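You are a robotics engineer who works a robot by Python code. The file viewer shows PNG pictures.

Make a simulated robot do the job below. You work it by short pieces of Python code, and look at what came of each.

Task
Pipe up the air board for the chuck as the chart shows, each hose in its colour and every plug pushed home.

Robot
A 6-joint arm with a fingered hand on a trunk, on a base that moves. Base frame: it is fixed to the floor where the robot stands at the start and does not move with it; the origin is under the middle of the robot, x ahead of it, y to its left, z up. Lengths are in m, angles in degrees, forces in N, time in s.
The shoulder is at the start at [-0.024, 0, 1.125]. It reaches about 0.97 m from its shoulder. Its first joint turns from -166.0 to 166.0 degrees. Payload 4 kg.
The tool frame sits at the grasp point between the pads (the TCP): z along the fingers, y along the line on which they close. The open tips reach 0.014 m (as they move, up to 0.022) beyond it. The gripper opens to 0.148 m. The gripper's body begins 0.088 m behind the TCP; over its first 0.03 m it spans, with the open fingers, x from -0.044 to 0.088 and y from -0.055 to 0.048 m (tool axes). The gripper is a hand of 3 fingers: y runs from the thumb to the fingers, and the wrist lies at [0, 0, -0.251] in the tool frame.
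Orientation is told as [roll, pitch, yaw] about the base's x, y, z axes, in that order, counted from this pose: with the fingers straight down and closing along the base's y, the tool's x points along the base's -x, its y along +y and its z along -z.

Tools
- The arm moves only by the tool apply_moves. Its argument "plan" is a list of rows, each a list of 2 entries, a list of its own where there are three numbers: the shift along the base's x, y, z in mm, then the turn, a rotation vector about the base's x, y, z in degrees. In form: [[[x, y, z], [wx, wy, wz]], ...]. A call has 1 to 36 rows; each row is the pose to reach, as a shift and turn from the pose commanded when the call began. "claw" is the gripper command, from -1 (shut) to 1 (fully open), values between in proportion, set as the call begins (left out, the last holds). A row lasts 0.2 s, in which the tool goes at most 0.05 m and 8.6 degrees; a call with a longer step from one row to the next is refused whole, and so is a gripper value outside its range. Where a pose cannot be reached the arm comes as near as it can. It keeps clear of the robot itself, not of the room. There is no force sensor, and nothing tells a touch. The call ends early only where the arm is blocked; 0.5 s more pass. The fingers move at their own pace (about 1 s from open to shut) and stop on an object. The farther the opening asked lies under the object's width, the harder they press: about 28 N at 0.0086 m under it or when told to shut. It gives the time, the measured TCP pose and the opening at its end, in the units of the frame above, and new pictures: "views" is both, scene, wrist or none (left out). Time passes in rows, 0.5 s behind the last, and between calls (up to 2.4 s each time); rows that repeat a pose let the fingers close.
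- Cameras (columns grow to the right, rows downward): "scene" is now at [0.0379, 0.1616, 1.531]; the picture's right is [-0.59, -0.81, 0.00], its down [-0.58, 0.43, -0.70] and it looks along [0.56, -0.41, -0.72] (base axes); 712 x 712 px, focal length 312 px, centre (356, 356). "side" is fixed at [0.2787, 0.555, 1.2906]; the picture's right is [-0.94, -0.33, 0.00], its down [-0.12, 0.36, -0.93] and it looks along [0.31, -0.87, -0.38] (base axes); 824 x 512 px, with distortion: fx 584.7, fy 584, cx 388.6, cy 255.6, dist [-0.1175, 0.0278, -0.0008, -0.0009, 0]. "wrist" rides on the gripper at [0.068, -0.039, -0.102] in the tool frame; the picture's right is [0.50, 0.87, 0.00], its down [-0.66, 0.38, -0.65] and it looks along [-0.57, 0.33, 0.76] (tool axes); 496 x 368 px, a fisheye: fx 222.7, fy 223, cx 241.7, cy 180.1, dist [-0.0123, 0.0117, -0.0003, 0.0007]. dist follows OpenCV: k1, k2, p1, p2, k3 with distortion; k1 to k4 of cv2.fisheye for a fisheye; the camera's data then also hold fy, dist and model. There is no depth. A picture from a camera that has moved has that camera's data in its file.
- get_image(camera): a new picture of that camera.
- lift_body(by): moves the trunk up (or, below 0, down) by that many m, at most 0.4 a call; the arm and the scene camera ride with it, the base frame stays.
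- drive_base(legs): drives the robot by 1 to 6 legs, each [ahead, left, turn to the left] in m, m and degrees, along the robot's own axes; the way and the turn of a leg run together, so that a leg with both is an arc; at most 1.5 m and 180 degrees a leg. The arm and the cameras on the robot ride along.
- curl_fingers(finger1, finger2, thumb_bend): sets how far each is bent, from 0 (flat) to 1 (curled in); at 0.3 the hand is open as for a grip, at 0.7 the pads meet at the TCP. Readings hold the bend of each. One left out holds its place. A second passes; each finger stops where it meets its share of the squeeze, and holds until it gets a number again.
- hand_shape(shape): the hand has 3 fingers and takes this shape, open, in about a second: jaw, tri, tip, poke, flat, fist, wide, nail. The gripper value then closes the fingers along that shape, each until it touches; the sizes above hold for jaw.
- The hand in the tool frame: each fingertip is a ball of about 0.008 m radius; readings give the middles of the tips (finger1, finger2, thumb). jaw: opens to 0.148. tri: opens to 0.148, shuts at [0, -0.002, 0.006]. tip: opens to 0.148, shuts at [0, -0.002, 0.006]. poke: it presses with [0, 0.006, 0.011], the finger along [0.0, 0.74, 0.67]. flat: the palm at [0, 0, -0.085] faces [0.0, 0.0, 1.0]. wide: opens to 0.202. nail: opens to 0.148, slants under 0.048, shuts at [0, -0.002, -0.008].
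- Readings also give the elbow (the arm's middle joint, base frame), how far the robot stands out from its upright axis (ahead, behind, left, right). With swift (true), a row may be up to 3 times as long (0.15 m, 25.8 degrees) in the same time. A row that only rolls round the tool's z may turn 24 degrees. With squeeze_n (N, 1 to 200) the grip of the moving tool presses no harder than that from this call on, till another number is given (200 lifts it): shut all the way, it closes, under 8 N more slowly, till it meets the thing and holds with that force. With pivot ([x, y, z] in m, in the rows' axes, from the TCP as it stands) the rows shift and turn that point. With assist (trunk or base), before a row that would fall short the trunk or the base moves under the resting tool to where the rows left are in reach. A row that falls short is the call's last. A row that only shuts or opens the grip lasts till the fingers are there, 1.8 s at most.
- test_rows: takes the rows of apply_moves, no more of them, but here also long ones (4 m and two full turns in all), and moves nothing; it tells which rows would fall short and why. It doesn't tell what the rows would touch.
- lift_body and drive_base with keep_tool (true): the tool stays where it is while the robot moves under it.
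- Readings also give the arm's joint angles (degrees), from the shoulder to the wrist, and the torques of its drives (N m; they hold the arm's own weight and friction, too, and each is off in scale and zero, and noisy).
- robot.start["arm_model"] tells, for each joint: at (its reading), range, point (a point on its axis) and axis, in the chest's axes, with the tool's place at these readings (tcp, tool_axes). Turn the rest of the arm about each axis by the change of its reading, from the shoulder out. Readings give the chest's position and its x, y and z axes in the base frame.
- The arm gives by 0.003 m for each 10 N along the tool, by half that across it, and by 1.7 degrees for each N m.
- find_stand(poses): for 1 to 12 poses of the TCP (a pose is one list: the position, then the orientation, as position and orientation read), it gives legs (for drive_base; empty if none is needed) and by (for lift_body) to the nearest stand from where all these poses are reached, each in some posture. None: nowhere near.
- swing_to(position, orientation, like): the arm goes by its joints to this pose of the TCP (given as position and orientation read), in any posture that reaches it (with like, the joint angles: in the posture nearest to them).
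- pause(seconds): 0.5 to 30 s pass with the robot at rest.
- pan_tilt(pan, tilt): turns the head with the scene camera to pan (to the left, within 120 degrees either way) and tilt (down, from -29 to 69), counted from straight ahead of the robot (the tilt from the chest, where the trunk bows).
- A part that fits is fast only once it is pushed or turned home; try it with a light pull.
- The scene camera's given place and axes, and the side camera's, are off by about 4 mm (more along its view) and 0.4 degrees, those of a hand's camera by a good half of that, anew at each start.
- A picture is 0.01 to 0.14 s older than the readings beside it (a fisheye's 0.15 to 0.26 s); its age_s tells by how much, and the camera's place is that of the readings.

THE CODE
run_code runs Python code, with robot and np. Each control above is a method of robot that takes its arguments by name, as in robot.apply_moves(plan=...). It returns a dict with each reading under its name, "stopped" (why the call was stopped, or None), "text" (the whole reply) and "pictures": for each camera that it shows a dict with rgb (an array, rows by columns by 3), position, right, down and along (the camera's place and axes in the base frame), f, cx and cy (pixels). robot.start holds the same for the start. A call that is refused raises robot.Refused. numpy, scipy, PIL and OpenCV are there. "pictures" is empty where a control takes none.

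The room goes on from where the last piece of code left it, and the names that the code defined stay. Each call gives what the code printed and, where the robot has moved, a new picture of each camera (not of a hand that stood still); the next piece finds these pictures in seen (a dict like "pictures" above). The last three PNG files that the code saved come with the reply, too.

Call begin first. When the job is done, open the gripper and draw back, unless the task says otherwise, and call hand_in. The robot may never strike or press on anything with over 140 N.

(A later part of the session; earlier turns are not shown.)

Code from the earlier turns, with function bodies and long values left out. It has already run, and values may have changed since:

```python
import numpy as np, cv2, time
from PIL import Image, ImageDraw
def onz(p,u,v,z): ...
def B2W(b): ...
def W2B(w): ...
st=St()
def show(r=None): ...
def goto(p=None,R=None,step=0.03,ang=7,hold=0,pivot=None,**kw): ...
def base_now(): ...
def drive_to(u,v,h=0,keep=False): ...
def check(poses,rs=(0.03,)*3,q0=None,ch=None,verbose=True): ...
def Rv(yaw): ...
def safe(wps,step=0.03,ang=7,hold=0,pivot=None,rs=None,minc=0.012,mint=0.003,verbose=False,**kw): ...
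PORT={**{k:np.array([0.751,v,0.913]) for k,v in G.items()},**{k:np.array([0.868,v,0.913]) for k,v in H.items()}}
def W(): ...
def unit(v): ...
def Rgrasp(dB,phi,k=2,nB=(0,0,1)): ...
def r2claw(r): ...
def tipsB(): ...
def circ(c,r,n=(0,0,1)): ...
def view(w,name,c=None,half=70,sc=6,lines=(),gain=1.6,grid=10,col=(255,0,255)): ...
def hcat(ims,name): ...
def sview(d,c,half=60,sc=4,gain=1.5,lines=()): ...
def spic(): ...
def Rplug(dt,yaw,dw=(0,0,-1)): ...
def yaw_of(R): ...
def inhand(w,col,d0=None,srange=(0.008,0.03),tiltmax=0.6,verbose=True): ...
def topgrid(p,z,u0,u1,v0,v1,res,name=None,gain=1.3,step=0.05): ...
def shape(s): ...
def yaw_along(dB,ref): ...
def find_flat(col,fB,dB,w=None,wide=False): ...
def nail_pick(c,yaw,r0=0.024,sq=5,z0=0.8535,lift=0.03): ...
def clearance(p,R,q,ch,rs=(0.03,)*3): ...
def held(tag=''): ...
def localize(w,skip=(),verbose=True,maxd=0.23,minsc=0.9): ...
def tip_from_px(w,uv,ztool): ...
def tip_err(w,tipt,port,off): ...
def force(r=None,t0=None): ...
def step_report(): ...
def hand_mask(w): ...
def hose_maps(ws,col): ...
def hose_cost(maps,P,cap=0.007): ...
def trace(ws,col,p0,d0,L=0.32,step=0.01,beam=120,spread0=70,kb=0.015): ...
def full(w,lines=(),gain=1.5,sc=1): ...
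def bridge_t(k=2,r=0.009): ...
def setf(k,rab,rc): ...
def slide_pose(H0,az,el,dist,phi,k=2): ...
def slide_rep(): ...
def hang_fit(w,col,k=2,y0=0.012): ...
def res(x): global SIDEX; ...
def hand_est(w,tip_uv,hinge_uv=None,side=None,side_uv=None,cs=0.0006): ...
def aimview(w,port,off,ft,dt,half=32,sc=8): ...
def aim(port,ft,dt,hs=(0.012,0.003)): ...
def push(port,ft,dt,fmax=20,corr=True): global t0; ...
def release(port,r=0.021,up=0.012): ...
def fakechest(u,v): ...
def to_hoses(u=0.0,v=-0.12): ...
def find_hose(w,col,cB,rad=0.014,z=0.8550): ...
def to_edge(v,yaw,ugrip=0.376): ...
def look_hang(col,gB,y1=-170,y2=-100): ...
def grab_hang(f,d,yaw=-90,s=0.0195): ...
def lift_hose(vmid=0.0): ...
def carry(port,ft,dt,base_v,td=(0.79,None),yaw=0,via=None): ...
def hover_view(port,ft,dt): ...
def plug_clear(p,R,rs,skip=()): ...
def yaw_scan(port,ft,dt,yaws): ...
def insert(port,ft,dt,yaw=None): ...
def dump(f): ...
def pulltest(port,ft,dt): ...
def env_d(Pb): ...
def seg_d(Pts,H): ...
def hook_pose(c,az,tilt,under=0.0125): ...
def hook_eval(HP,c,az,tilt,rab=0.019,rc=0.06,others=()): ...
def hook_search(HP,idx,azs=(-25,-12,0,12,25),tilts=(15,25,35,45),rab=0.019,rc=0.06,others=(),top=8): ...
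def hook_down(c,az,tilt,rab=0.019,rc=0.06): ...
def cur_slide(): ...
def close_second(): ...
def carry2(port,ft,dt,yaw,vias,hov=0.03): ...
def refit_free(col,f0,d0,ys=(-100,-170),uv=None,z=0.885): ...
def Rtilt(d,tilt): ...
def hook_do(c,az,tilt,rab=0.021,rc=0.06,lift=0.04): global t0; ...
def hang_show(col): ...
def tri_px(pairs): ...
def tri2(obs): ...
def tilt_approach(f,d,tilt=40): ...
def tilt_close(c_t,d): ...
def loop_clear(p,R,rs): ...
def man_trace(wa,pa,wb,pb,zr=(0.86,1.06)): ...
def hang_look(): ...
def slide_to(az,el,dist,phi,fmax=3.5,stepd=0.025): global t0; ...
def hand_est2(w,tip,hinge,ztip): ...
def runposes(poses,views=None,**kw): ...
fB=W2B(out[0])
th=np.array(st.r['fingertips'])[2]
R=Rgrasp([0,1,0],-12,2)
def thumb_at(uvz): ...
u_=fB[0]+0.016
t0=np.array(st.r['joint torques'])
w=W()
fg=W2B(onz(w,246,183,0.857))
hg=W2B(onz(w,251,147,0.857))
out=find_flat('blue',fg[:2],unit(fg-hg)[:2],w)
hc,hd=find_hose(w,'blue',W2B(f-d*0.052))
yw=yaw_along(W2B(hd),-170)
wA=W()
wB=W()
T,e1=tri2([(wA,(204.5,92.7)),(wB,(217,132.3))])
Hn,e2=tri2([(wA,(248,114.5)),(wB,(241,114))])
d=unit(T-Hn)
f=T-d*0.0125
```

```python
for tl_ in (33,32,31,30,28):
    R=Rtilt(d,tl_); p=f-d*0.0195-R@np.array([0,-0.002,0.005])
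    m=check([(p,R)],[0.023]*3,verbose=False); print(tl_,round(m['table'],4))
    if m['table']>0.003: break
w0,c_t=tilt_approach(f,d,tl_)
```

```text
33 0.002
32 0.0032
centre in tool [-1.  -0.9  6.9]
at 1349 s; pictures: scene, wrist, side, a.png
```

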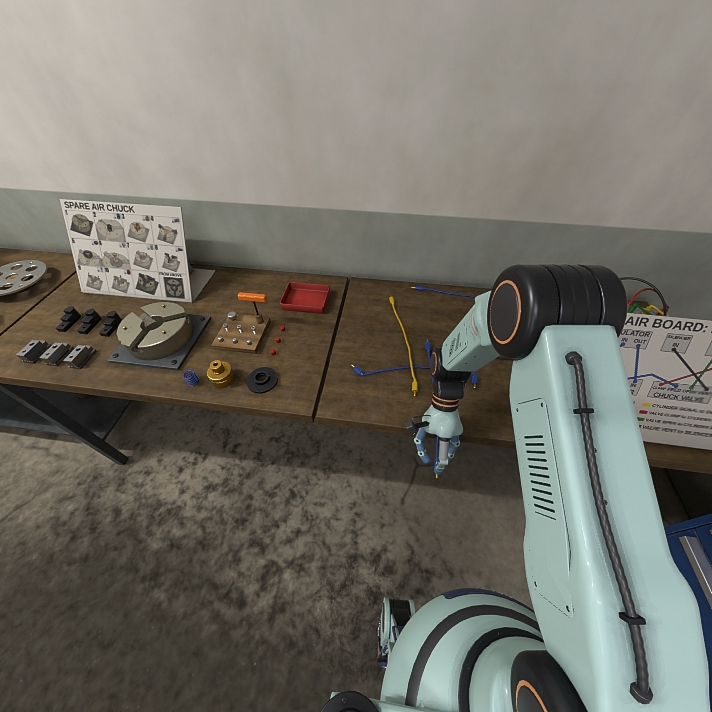

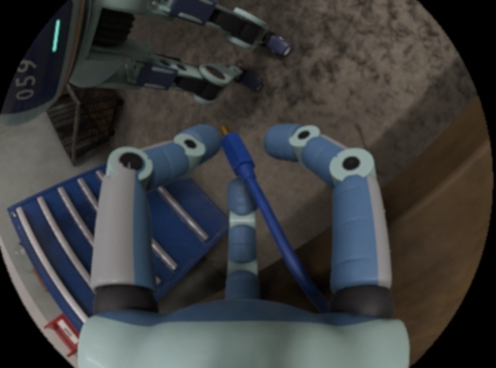

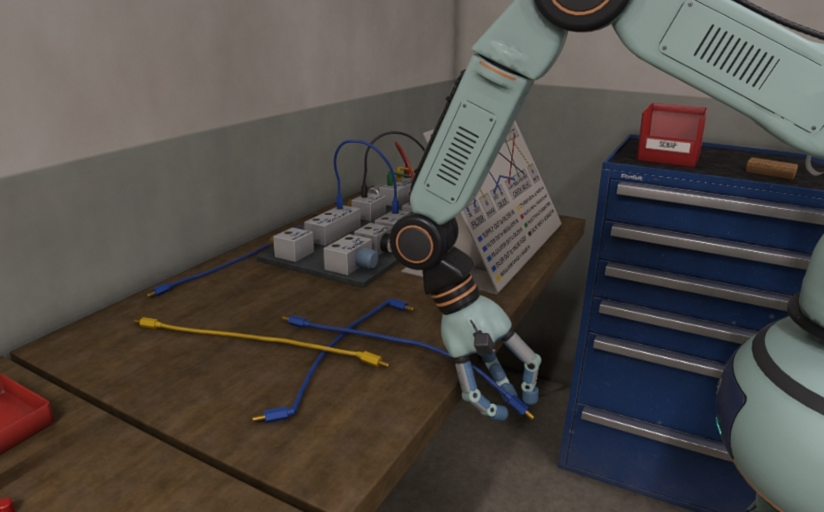

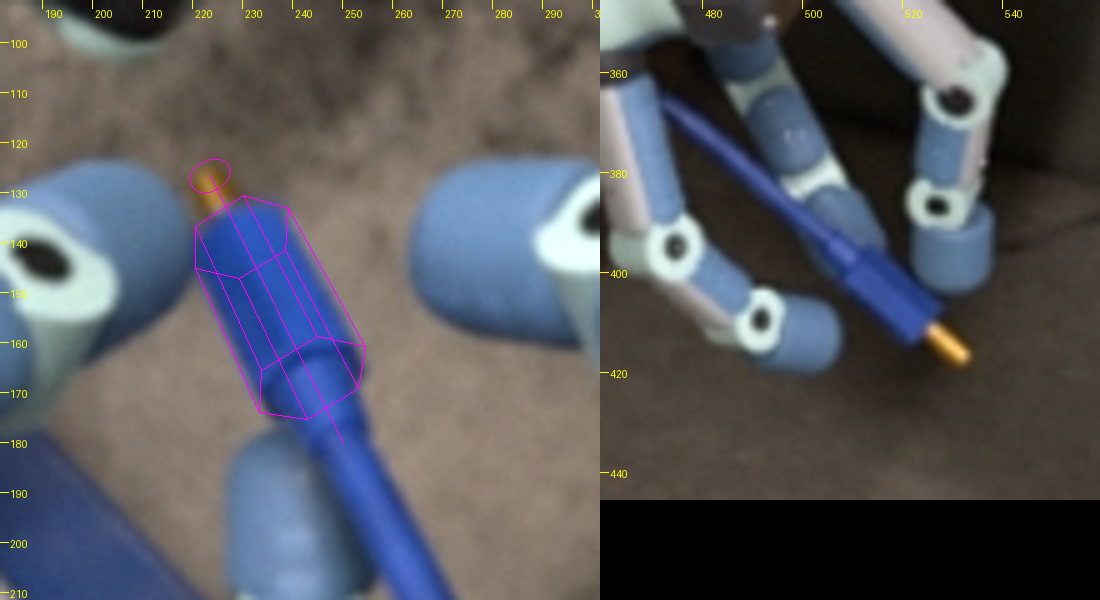

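```python
w=tilt_close(c_t,d); Image.open('a.png').save('b.png')
safe([(B2W([0.37,-0.05,0.97]),Rv(-90)),(B2W([0.39,-0.05,1.05]),Rv(-90)),(B2W([0.43,-0.05,1.17]),Rv(-90))],step=0.011,hold=2); held()
safe([(B2W([0.45,-0.05,1.22]),Rv(-50)),(B2W([0.47,-0.05,1.24]),Rv(-20))],step=0.015,ang=4,hold=2); held()
drive_to(0.272,-0.15,0); held()
b,_=base_now()
safe([(B2W([0.76,b[1]-0.03,1.22]),Rv(-20))],step=0.012,hold=1)
drive_to(0.272,-0.36,0,keep=True); held()
safe([(B2W([0.765,-0.27,1.12]),Rv(-20))],step=0.01,hold=10)
w=W(); s_=spic()
hcat([view(w,None,c=(242,156),half=36,sc=9,gain=2.0,grid=5),sview(s_,st.p,25,12)],'a.png'); show()
```

```text
held  c [0.1 0.4 6.1] rad 12.4 open 0.0089
held  c [0.4 1.5 5. ] rad 11.4 open 0.0092
held  c [0.1 1.3 5. ] rad 11.2 open 0.0096
held  c [0.9 0.2 4.8] rad 11.3 open 0.0094
held  c [0.8 0.5 4.8] rad 11.6 open 0.009
base (array([ 0.2646, -0.149 ]), 0.40000000000000036) None chest [ 0.2306 -0.1495  1.1713] [0.533, 0.26, 0.334, 0.26]
held  c [-0.4  0.4  4.8] rad 11.5 open 0.0097
base (array([ 0.2687, -0.3574]), 0.6999999999999993) None chest [ 0.2386 -0.3565  1.169 ] [0.543, 0.26, 0.333, 0.26]
held  c [0.4 0.6 5. ] rad 11.6 open 0.0095
t 1383.2 B [ 0.7656 -0.268   1.1193] ori [-0.2, 0.0, -30.0] open 0.0094 bend [0.69, 0.68, 0.68] q [-9.7, 19.3, 0.0, 94.4, -1.0, 62.5, -59.1] stop None
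at 1383 s; pictures: scene, wrist, side, b.png, a.png
```

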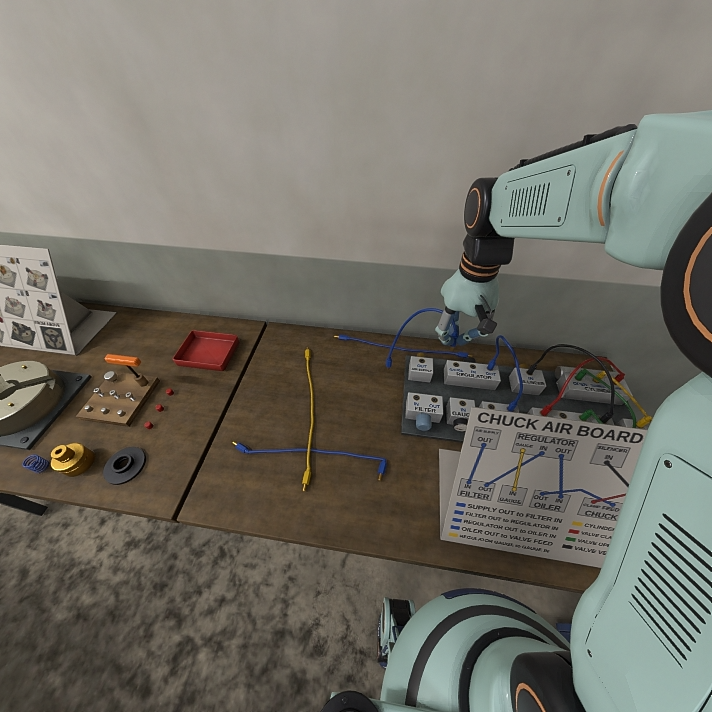

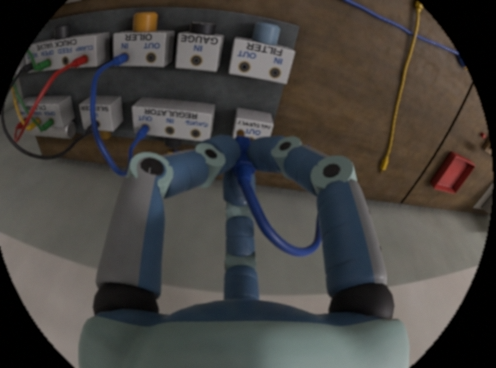

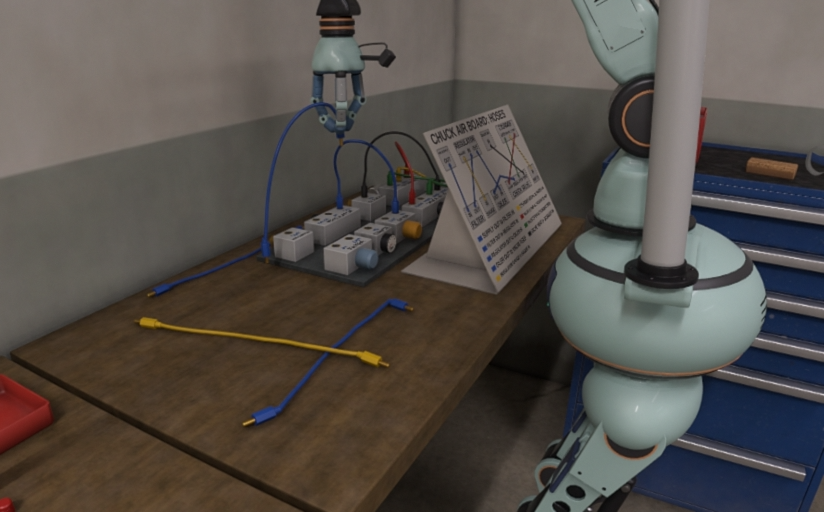

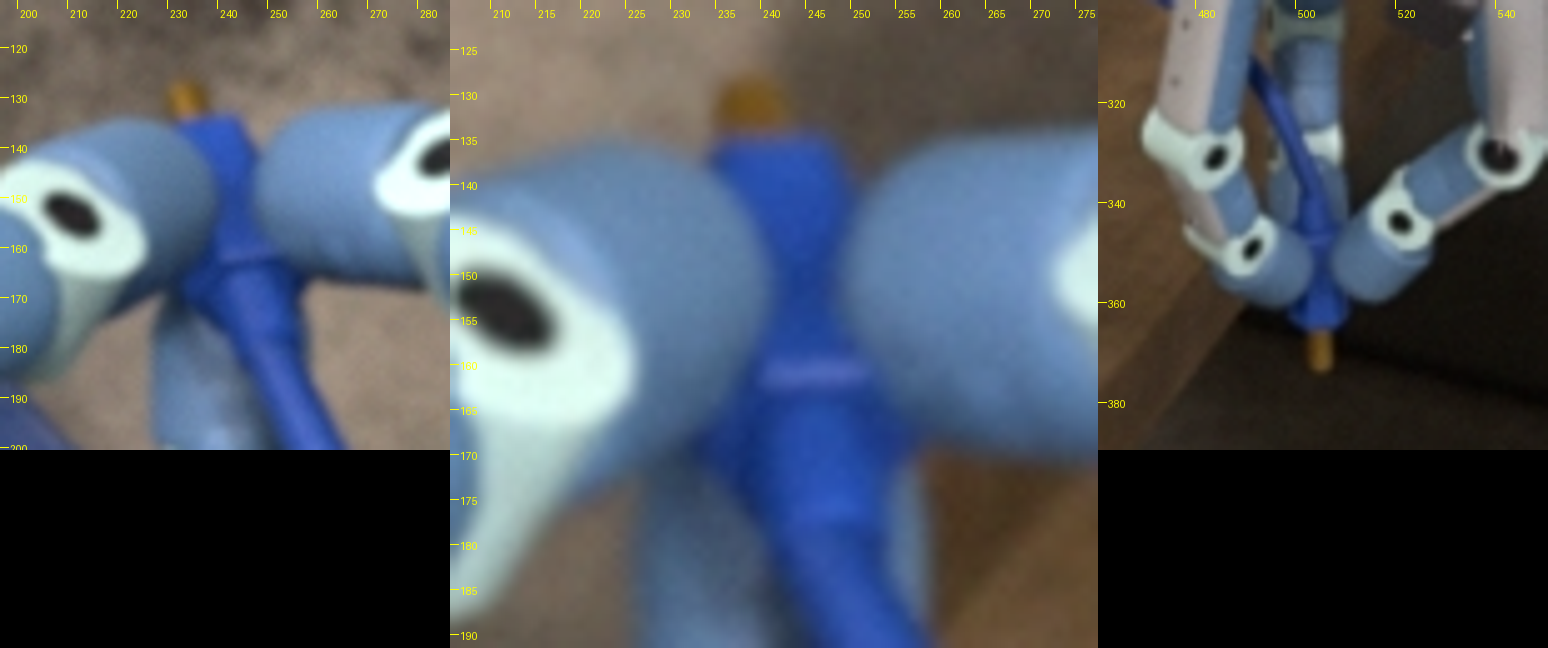

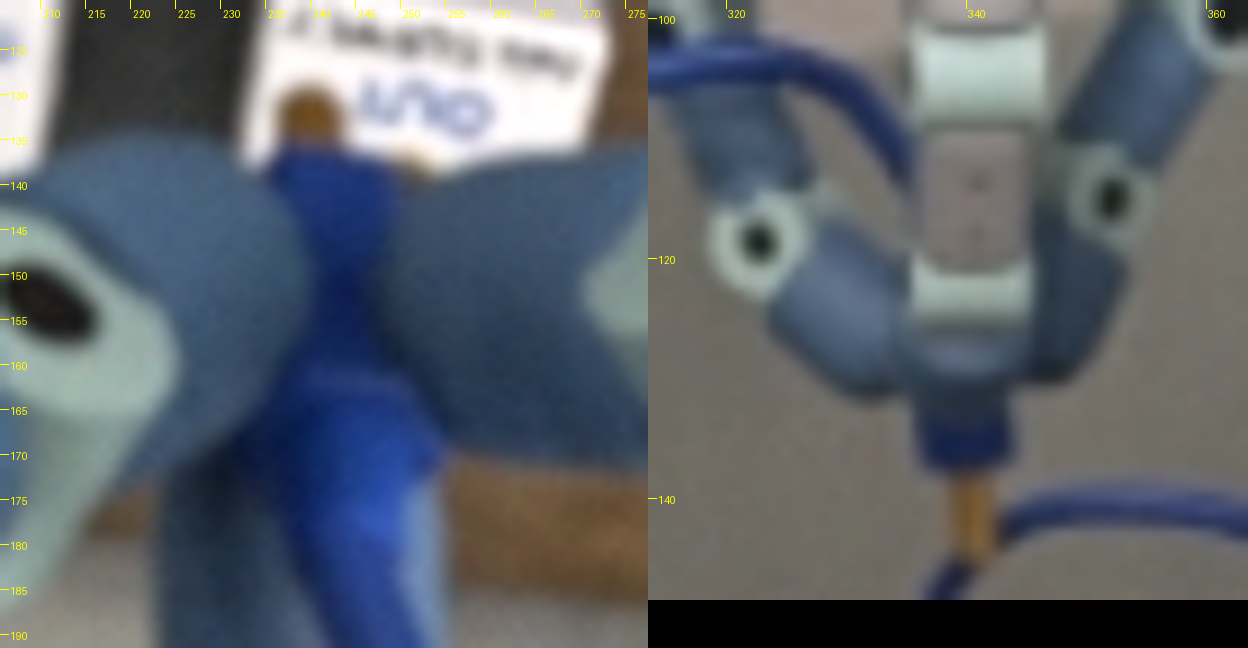

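```python
X,er=tri2([(w,(240,132.5)),(s_,(340.7,144.9))]); Xt=w['tR'].T@(X-w['tp']); print(er,(Xt*1000).round(1))
ft,dt=hand_est(w,(240,132.5),(244,180))
tipt=ft+dt*0.014; P=PORT['oil_out']
yaw_scan('oil_out',ft,dt,[-75,-60,-45,-30])
for y in (-75,-60,-45,-30):
    R_=Rplug(dt,y); print(y,loop_clear(B2W(P-[0,0,0.014])-R_@tipt,R_,[0.012]*3))
R=Rplug(dt,-50)
safe([(B2W([0.76,-0.29,1.07]),Rv(-10)),(B2W([0.755,-0.32,1.02]),Rv(-15)),(B2W([0.755,-0.36,0.985]),Rv(-40)),(B2W(P+[0,0,0.03])-R@tipt,R)],step=0.01,ang=5,hold=2); held()
w=hover_view('oil_out',ft,dt)
```

```text
[[0.2, 0.6], [0.2, 0.1]] [-0.  -1.5 38.1]
tip [ 0.  -1.7 39.2] d [ 0.023 -0.068  0.997] tilt 4.1 s 20.6 res 0.4
plug clearance by yaw -75:14/14 -60:21/22 -45:16/16 -30:9/7
-75 {'green': 216, 'yellow1': 256, 'red': 88, 'black': 116, 'blue1': -10}
-60 {'green': 220, 'yellow1': 261, 'red': 96, 'black': 116, 'blue1': -11}
-45 {'green': 227, 'yellow1': 268, 'red': 87, 'black': 120, 'blue1': -8}
-30 {'green': 232, 'yellow1': 268, 'red': 78, 'black': 125, 'blue1': -3}
held  c [-0.7  1.5  4.7] rad 11.4 open 0.0096
loc ['filt_out', 'gauge', 'oil_out'] [[0.3, 1.6], [0.3, 0.8], [0.3, 0.2]] -> [0.32 0.67]
at 1391 s; pictures: scene, wrist, side, a.png
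```

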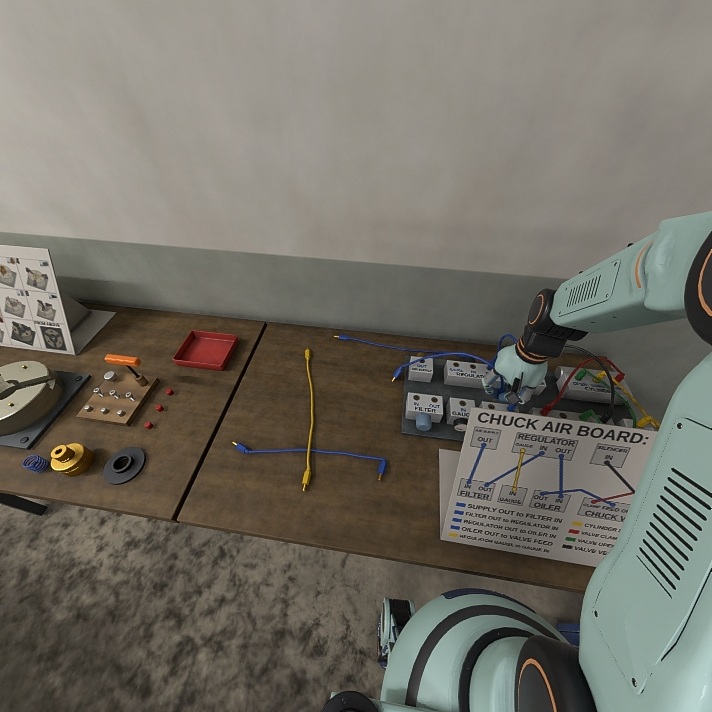

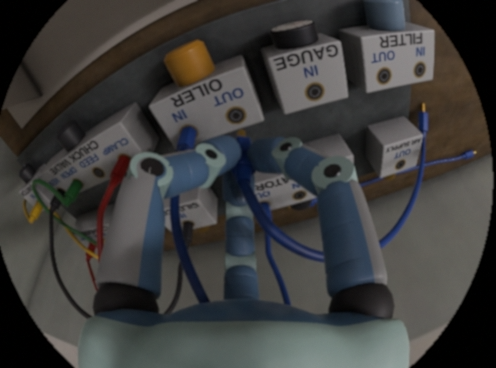

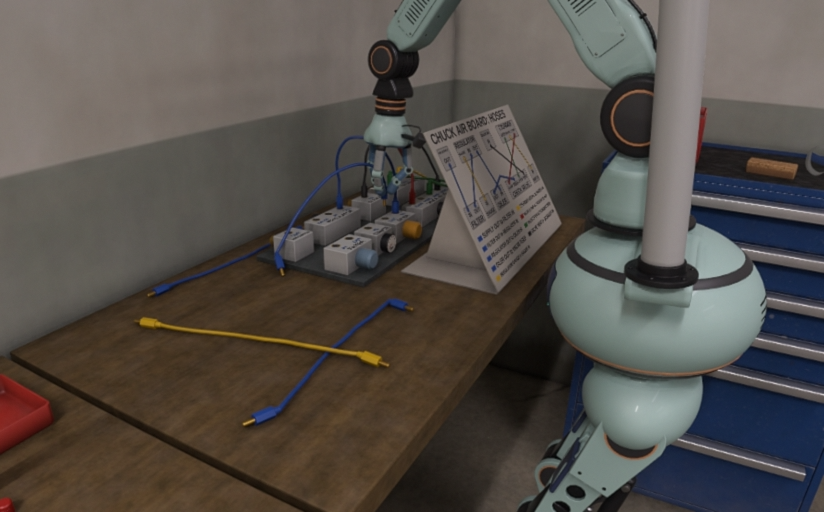

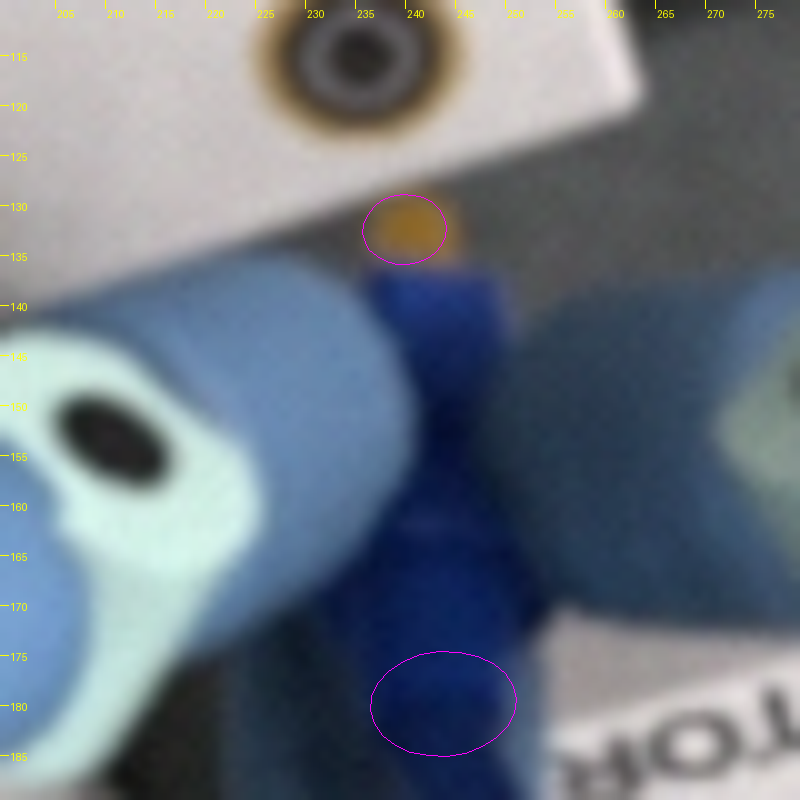

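```python
ft,dt=hand_est2(w,(240.8,132.6),(244,180),0.039)
print(insert('oil_out',ft,dt,-50)); show()
```

```text
tip [ 0.1 -1.  39. ] d [ 0.02  -0.054  0.998]
held  c [-0.7  1.5  4.7] rad 11.4 open 0.0096
loc ['filt_out', 'gauge', 'oil_out'] [[-1.5, -0.0], [-1.5, -0.2], [-1.4, -0.2]] -> [-1.47 -0.16]
err [ 0.6  2.9 28.5]
loc ['filt_out', 'gauge', 'oil_out'] [[0.0, 1.2], [0.0, 0.6], [0.1, 0.2]] -> [0.07 0.51]
err [ 0.1 -0.6 13.1]
loc ['filt_in', 'filt_out', 'gauge'] [[0.3, 1.0], [0.2, 0.6], [0.2, 0.0]] -> [0.24 0.29]
err [-0.1 -1.   3.2]
push depth:F -0.4:0(-0,0) 2.5:2(0,0) 3.5:2(-0,-1) 4.2:3(-0,-1) 6.9:6(-0,-1) 8.0:4(-0,-1) 8.0:6(-0,-1) 11.0:9(-0,-1) 10.0:12(-1,-0) 11.0:16(-1,-0) 15.3:12(-2,0) 15.2:17(-3,-1) 15.6:21(-2,-1)
held  c [-1.2  0.5  3.9] rad 11.2 open 0.0105
pull depth:F 13.7:1 13.4:-3 13.2:-4 14.5:-10 15.7:12 15.2:1 HOLDS
True
t 1408.1 B [ 0.753  -0.4035  0.9411] ori [3.1, -1.0, -59.9] open 0.0271 bend [0.63, 0.63, 0.62] q [7.2, 31.1, 0.0, 110.2, 3.7, 31.9, -49.6] stop None
at 1408 s; pictures: scene, wrist, side, a.png
```

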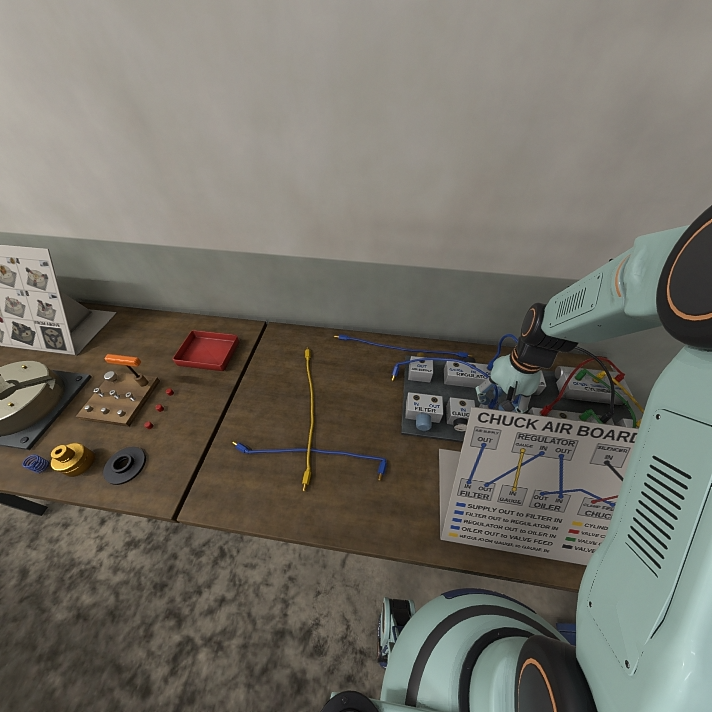

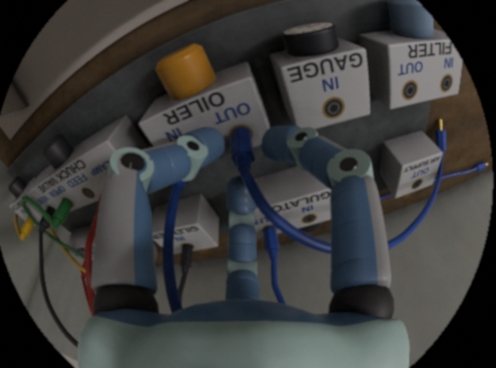

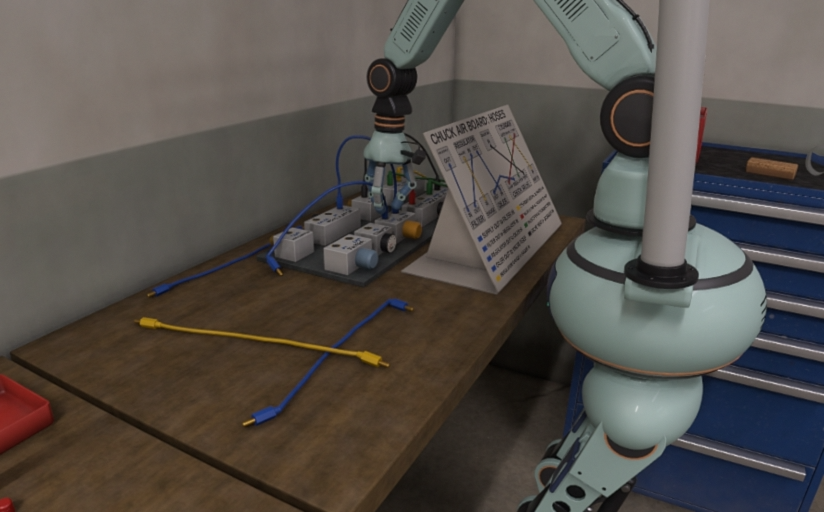

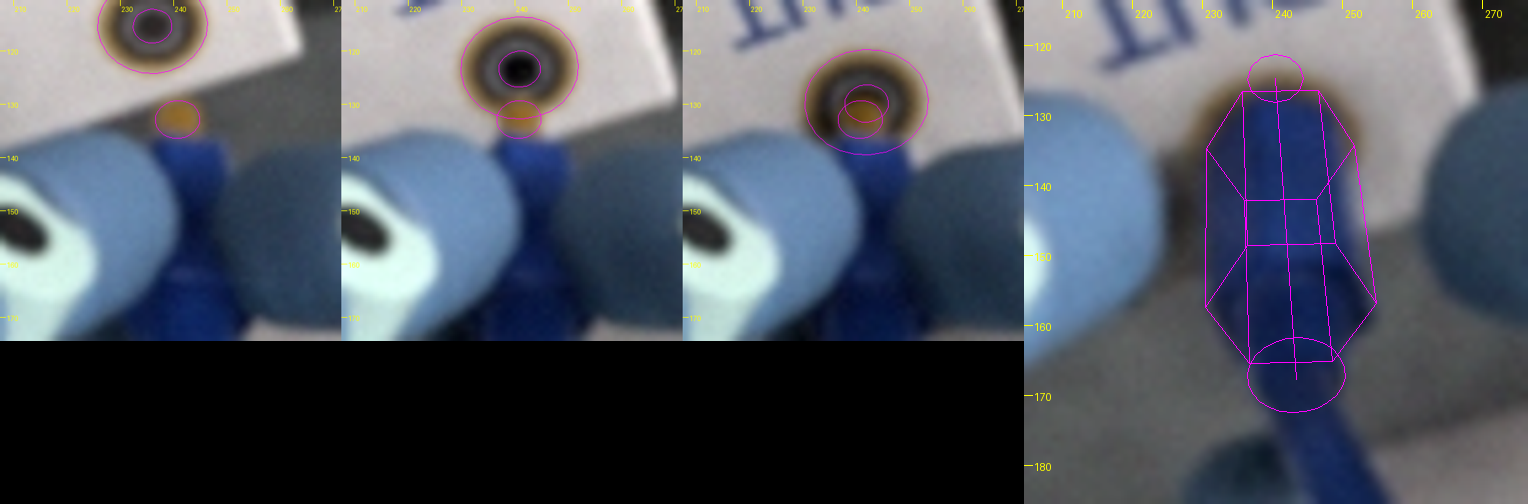

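```python
t0=np.array(st.r['joint torques'])
goto(claw=r2claw(0.026),hold=2)
goto(st.cp+[0,0,0.03],step=0.008,hold=1); print(force(t0=t0))
goto(st.cp+B2W([0,0.015,0.04]),step=0.008,hold=1); print(force(t0=t0))
goto(st.cp+B2W([0,0.04,0.04]),step=0.012,hold=1); print(force(t0=t0))
safe([(B2W([0.80,-0.28,1.06]),Rv(-60))],step=0.02,ang=8,hold=1); goto(claw=0.6,hold=3)
wa=W()
safe([(B2W([0.77,-0.28,1.06]),Rv(-180))],step=0.03,ang=8,hold=2)
wb=W()
HP,cs,nv=trace([wa,wb],'blue',B2W(PORT['oil_out']+[0,0,0.036]),B2W(unit(np.array([0.1,0.25,1]))),L=0.29,spread0=25,kb=0.015)
for p_,c_,n_ in list(zip(HP,cs,nv))[::2]: print(np.round(W2B(p_),4),np.round(c_,2),n_)
hcat([full(wa,[HP],sc=2,gain=2),full(wb,[HP],sc=2,gain=2)],'a.png')
```

```text
[-0.331  -0.0216  0.9406]
[ 0.0646 -0.4202 -0.3101]
[-0.3556 -0.4638  0.4006]
[ 0.7532 -0.4034  0.9423] 14.21 1.0
[ 0.7608 -0.4002  0.9605] 6.05 1.0
[ 0.7712 -0.3906  0.9745] 4.07 1.0
[ 0.7806 -0.3764  0.9845] 2.26 2.0
[ 0.7919 -0.3603  0.9877] 2.55 2.0
[ 0.8032 -0.3437  0.9878] 2.56 2.0
[ 0.8148 -0.3277  0.9853] 3.6 2.0
[ 0.8241 -0.3107  0.9804] 4.71 2.0
[ 0.8308 -0.2931  0.9739] 6.19 2.0
[ 0.8379 -0.277   0.9644] 1.44 2.0
[ 0.8453 -0.2619  0.9536] 2.71 2.0
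[ 0.851  -0.2454  0.9439] 7.42 2.0
[ 0.8564 -0.2293  0.9334] 5.52 2.0
[ 0.8595 -0.2134  0.9217] 7.97 1.0
[ 0.8632 -0.198   0.9094] 4.41 1.0
at 1421 s; pictures: scene, wrist, side, a.png
```

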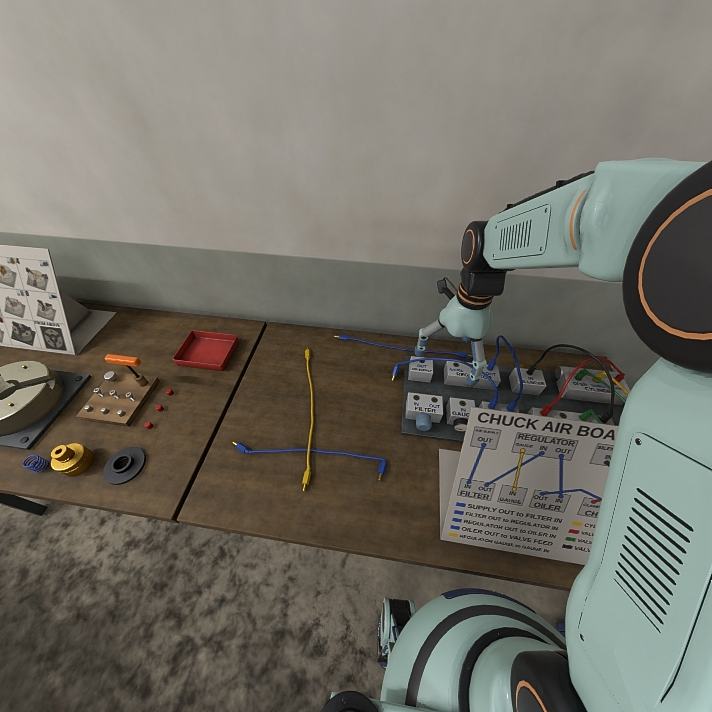

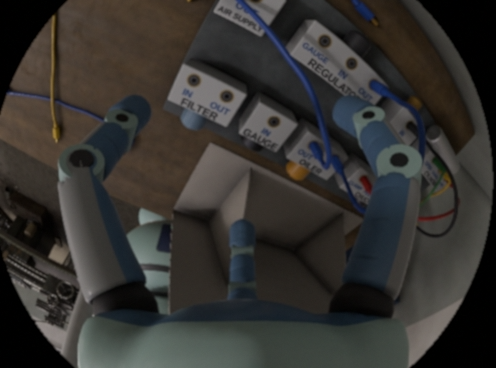

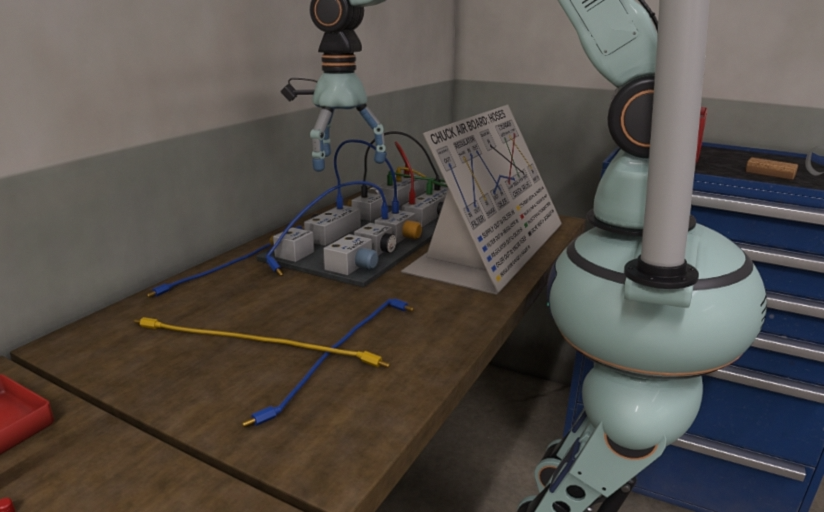

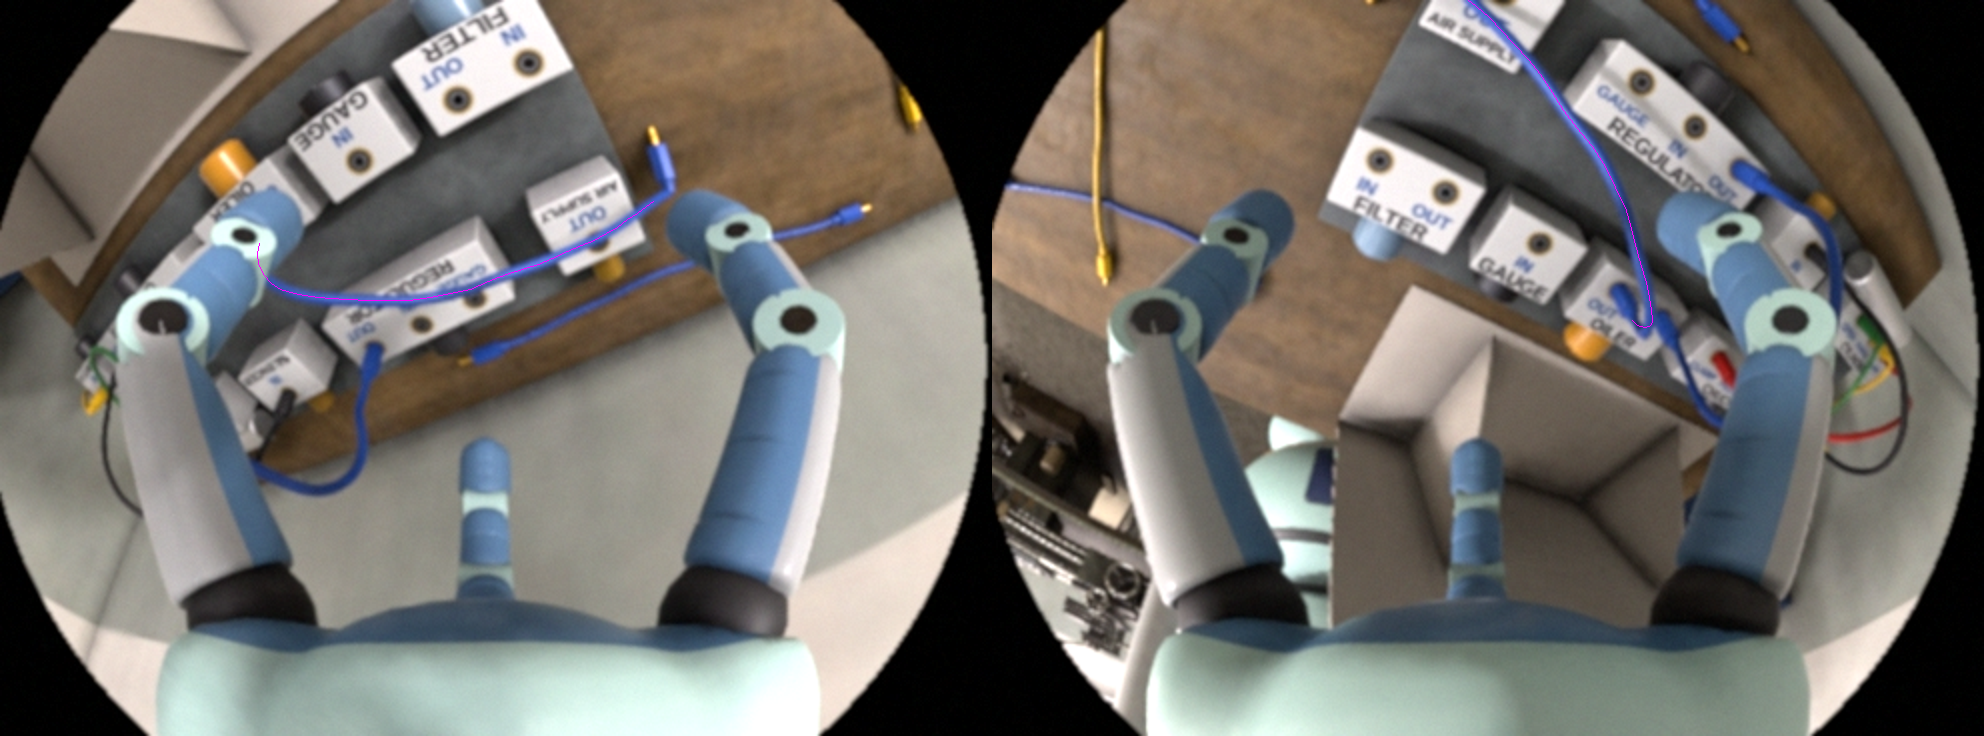

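```python
H0=B2W(PORT['oil_out']+[0,0,0.035])
p_,R_=hook_pose(HP[17],67,20); print(loop_clear(p_,R_,[0.024,0.024,0.06]))
hook_do(HP[17],67,20,rab=0.024,lift=0.04); Image.open('a.png').save('b.png')
setf(2,None,0.03)
ok=slide_to(75,28,0.24,32)
w1=W()
if ok:
    setf(2,None,0.04)
    ok=slide_to(78,29,0.275,15)
w2=W()
hcat([view(w_,None,c=(230,135),half=90,sc=4,gain=2,grid=0) for w_ in (w1,w2)],'a.png')
```

```text
{'green': 298, 'yellow1': 340, 'red': 190, 'black': 171, 'blue1': 52}
[ 0.0222 -0.0543  0.386 ]
[ 0.4307  0.1602 -1.2508] [[8.2, 3.7, 5.5], [-7.4, 3.5, 6.4], [-0.1, -63.1, 5.1]]
d 0.176 dF [-1.  -1.1 -0.3] | d 0.197 dF [ 0.8 -0.5 -0.9] | d 0.221 dF [-0.1 -0.9  0.9] | d 0.242 dF [ 0.6 -0.2 -1.2] | 
d 0.259 dF [-1.  -1.7 -0.6] | d 0.276 dF [-1.1 -0.6 -1.7] |
at 1442 s; pictures: scene, wrist, side, b.png, a.png
```

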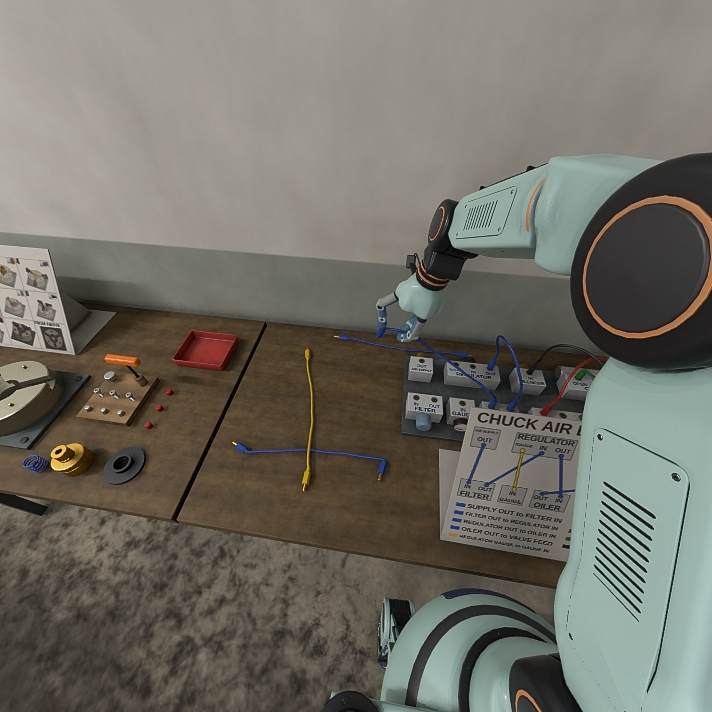

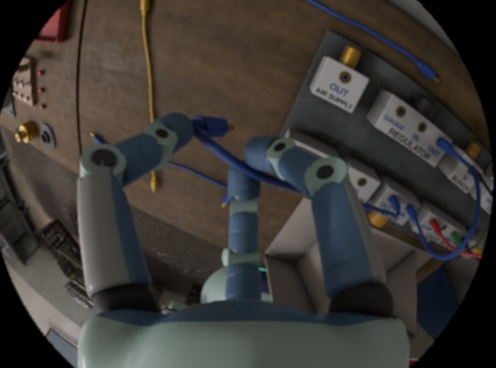

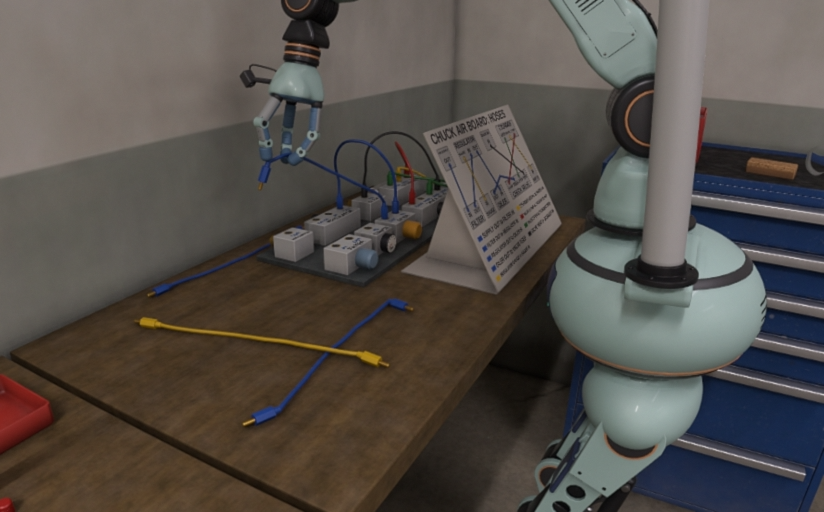

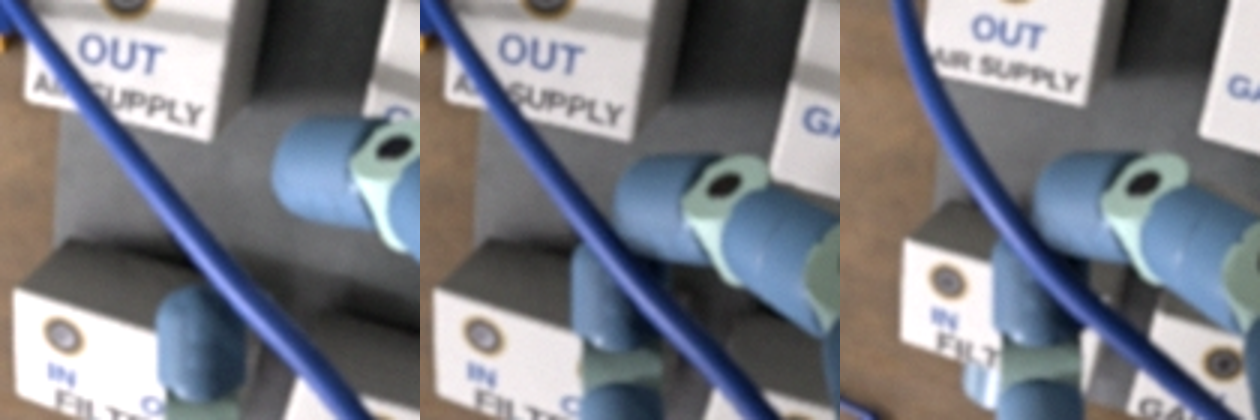

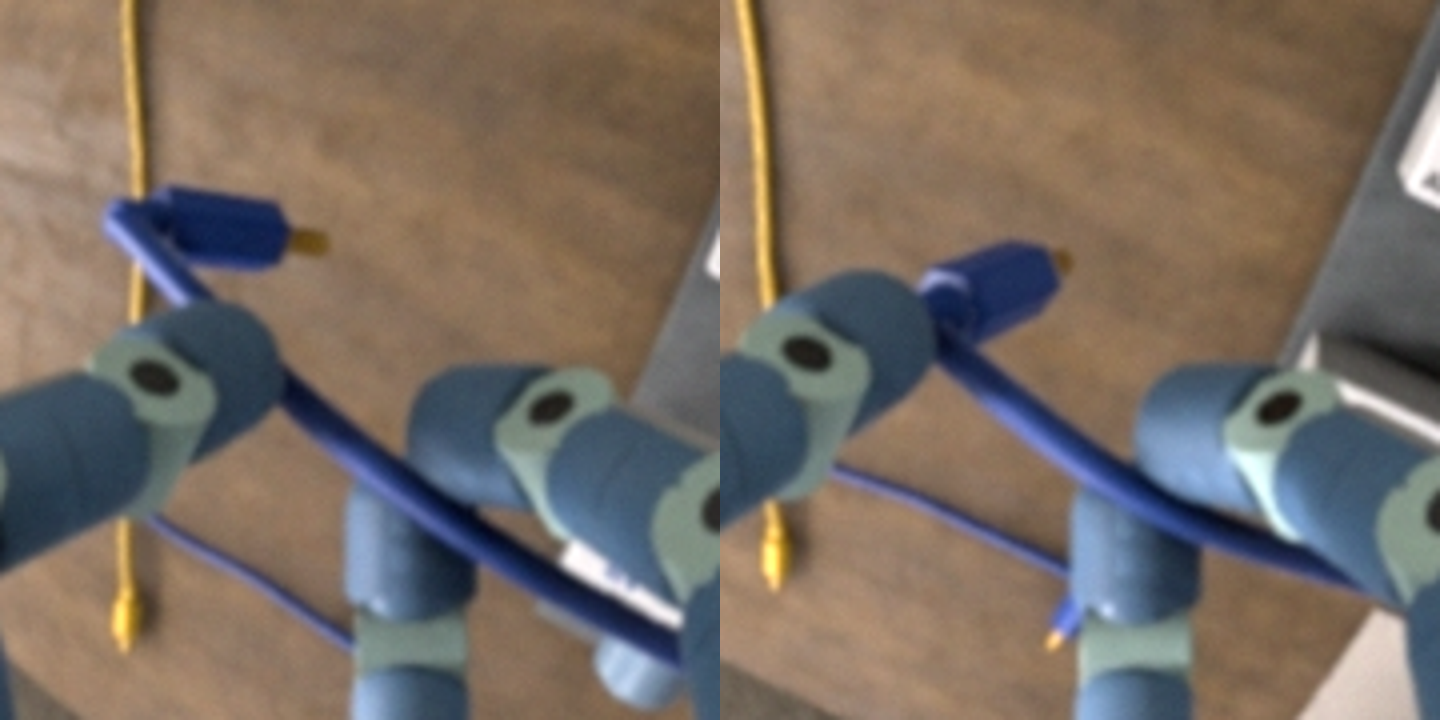

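```python
ok=slide_to(78,30,0.288,15)
ok=ok and slide_to(78,31,0.294,0); goto(hold=5)
hang_look();
```

```text
d 0.290 dF [0.5 3.1 2.3] | FORCE
at 1447 s; pictures: scene, wrist, side, a.png
```

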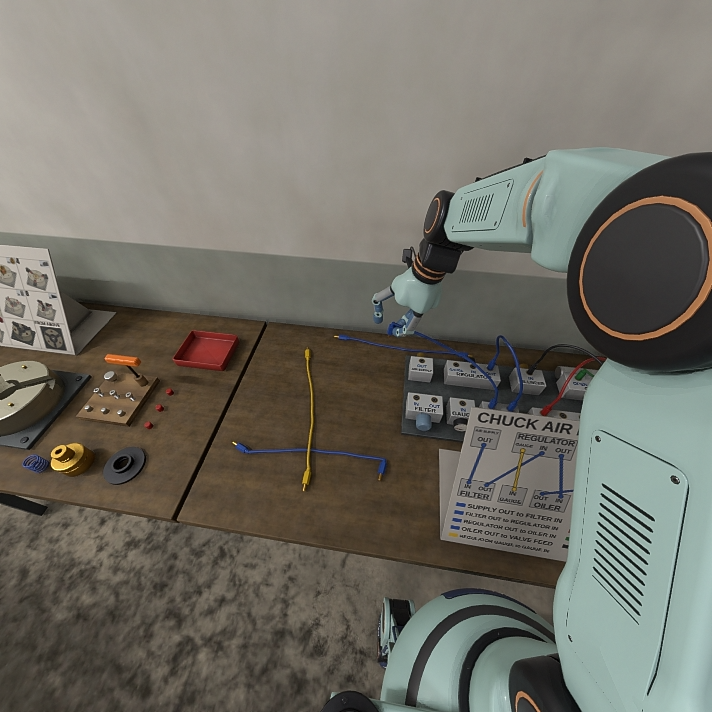

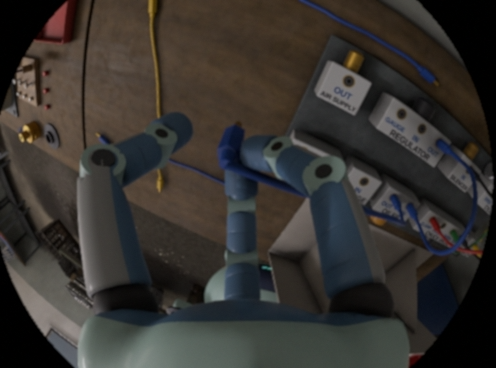

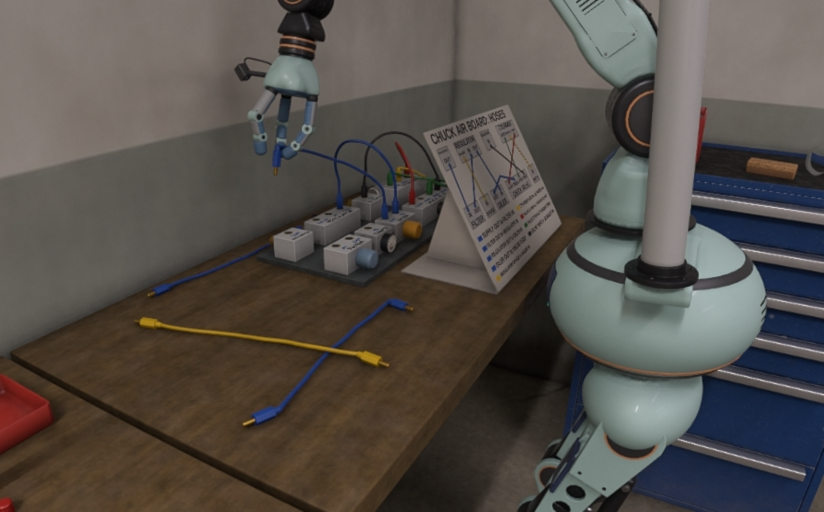

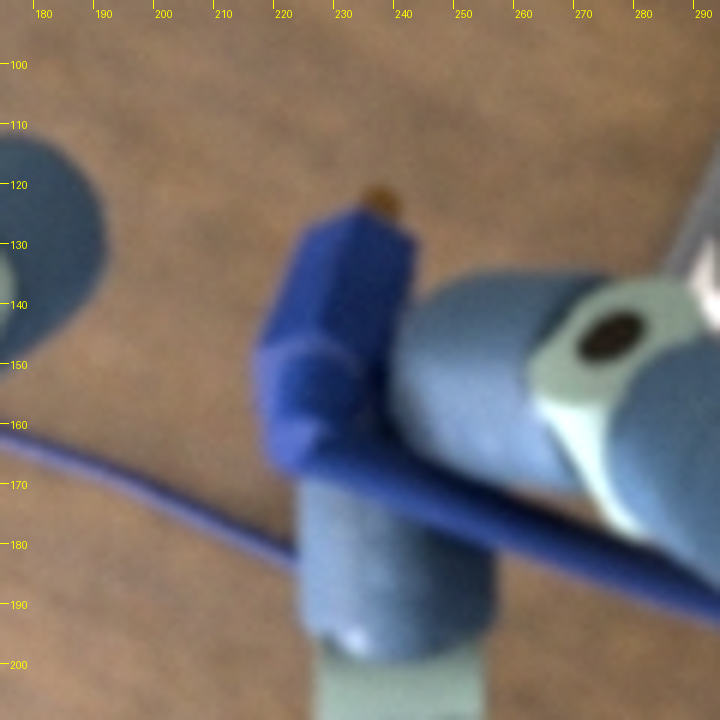

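```python
ok=slide_to(78,31,0.288,0,fmax=4.5); goto(hold=3)
hang_look();
```

```text
d 0.291 dF [-0.2  0.2 -0.5] | d 0.291 dF [ 0.5  0.9 -1.1] |
at 1450 s; pictures: scene, wrist, side, a.png
```

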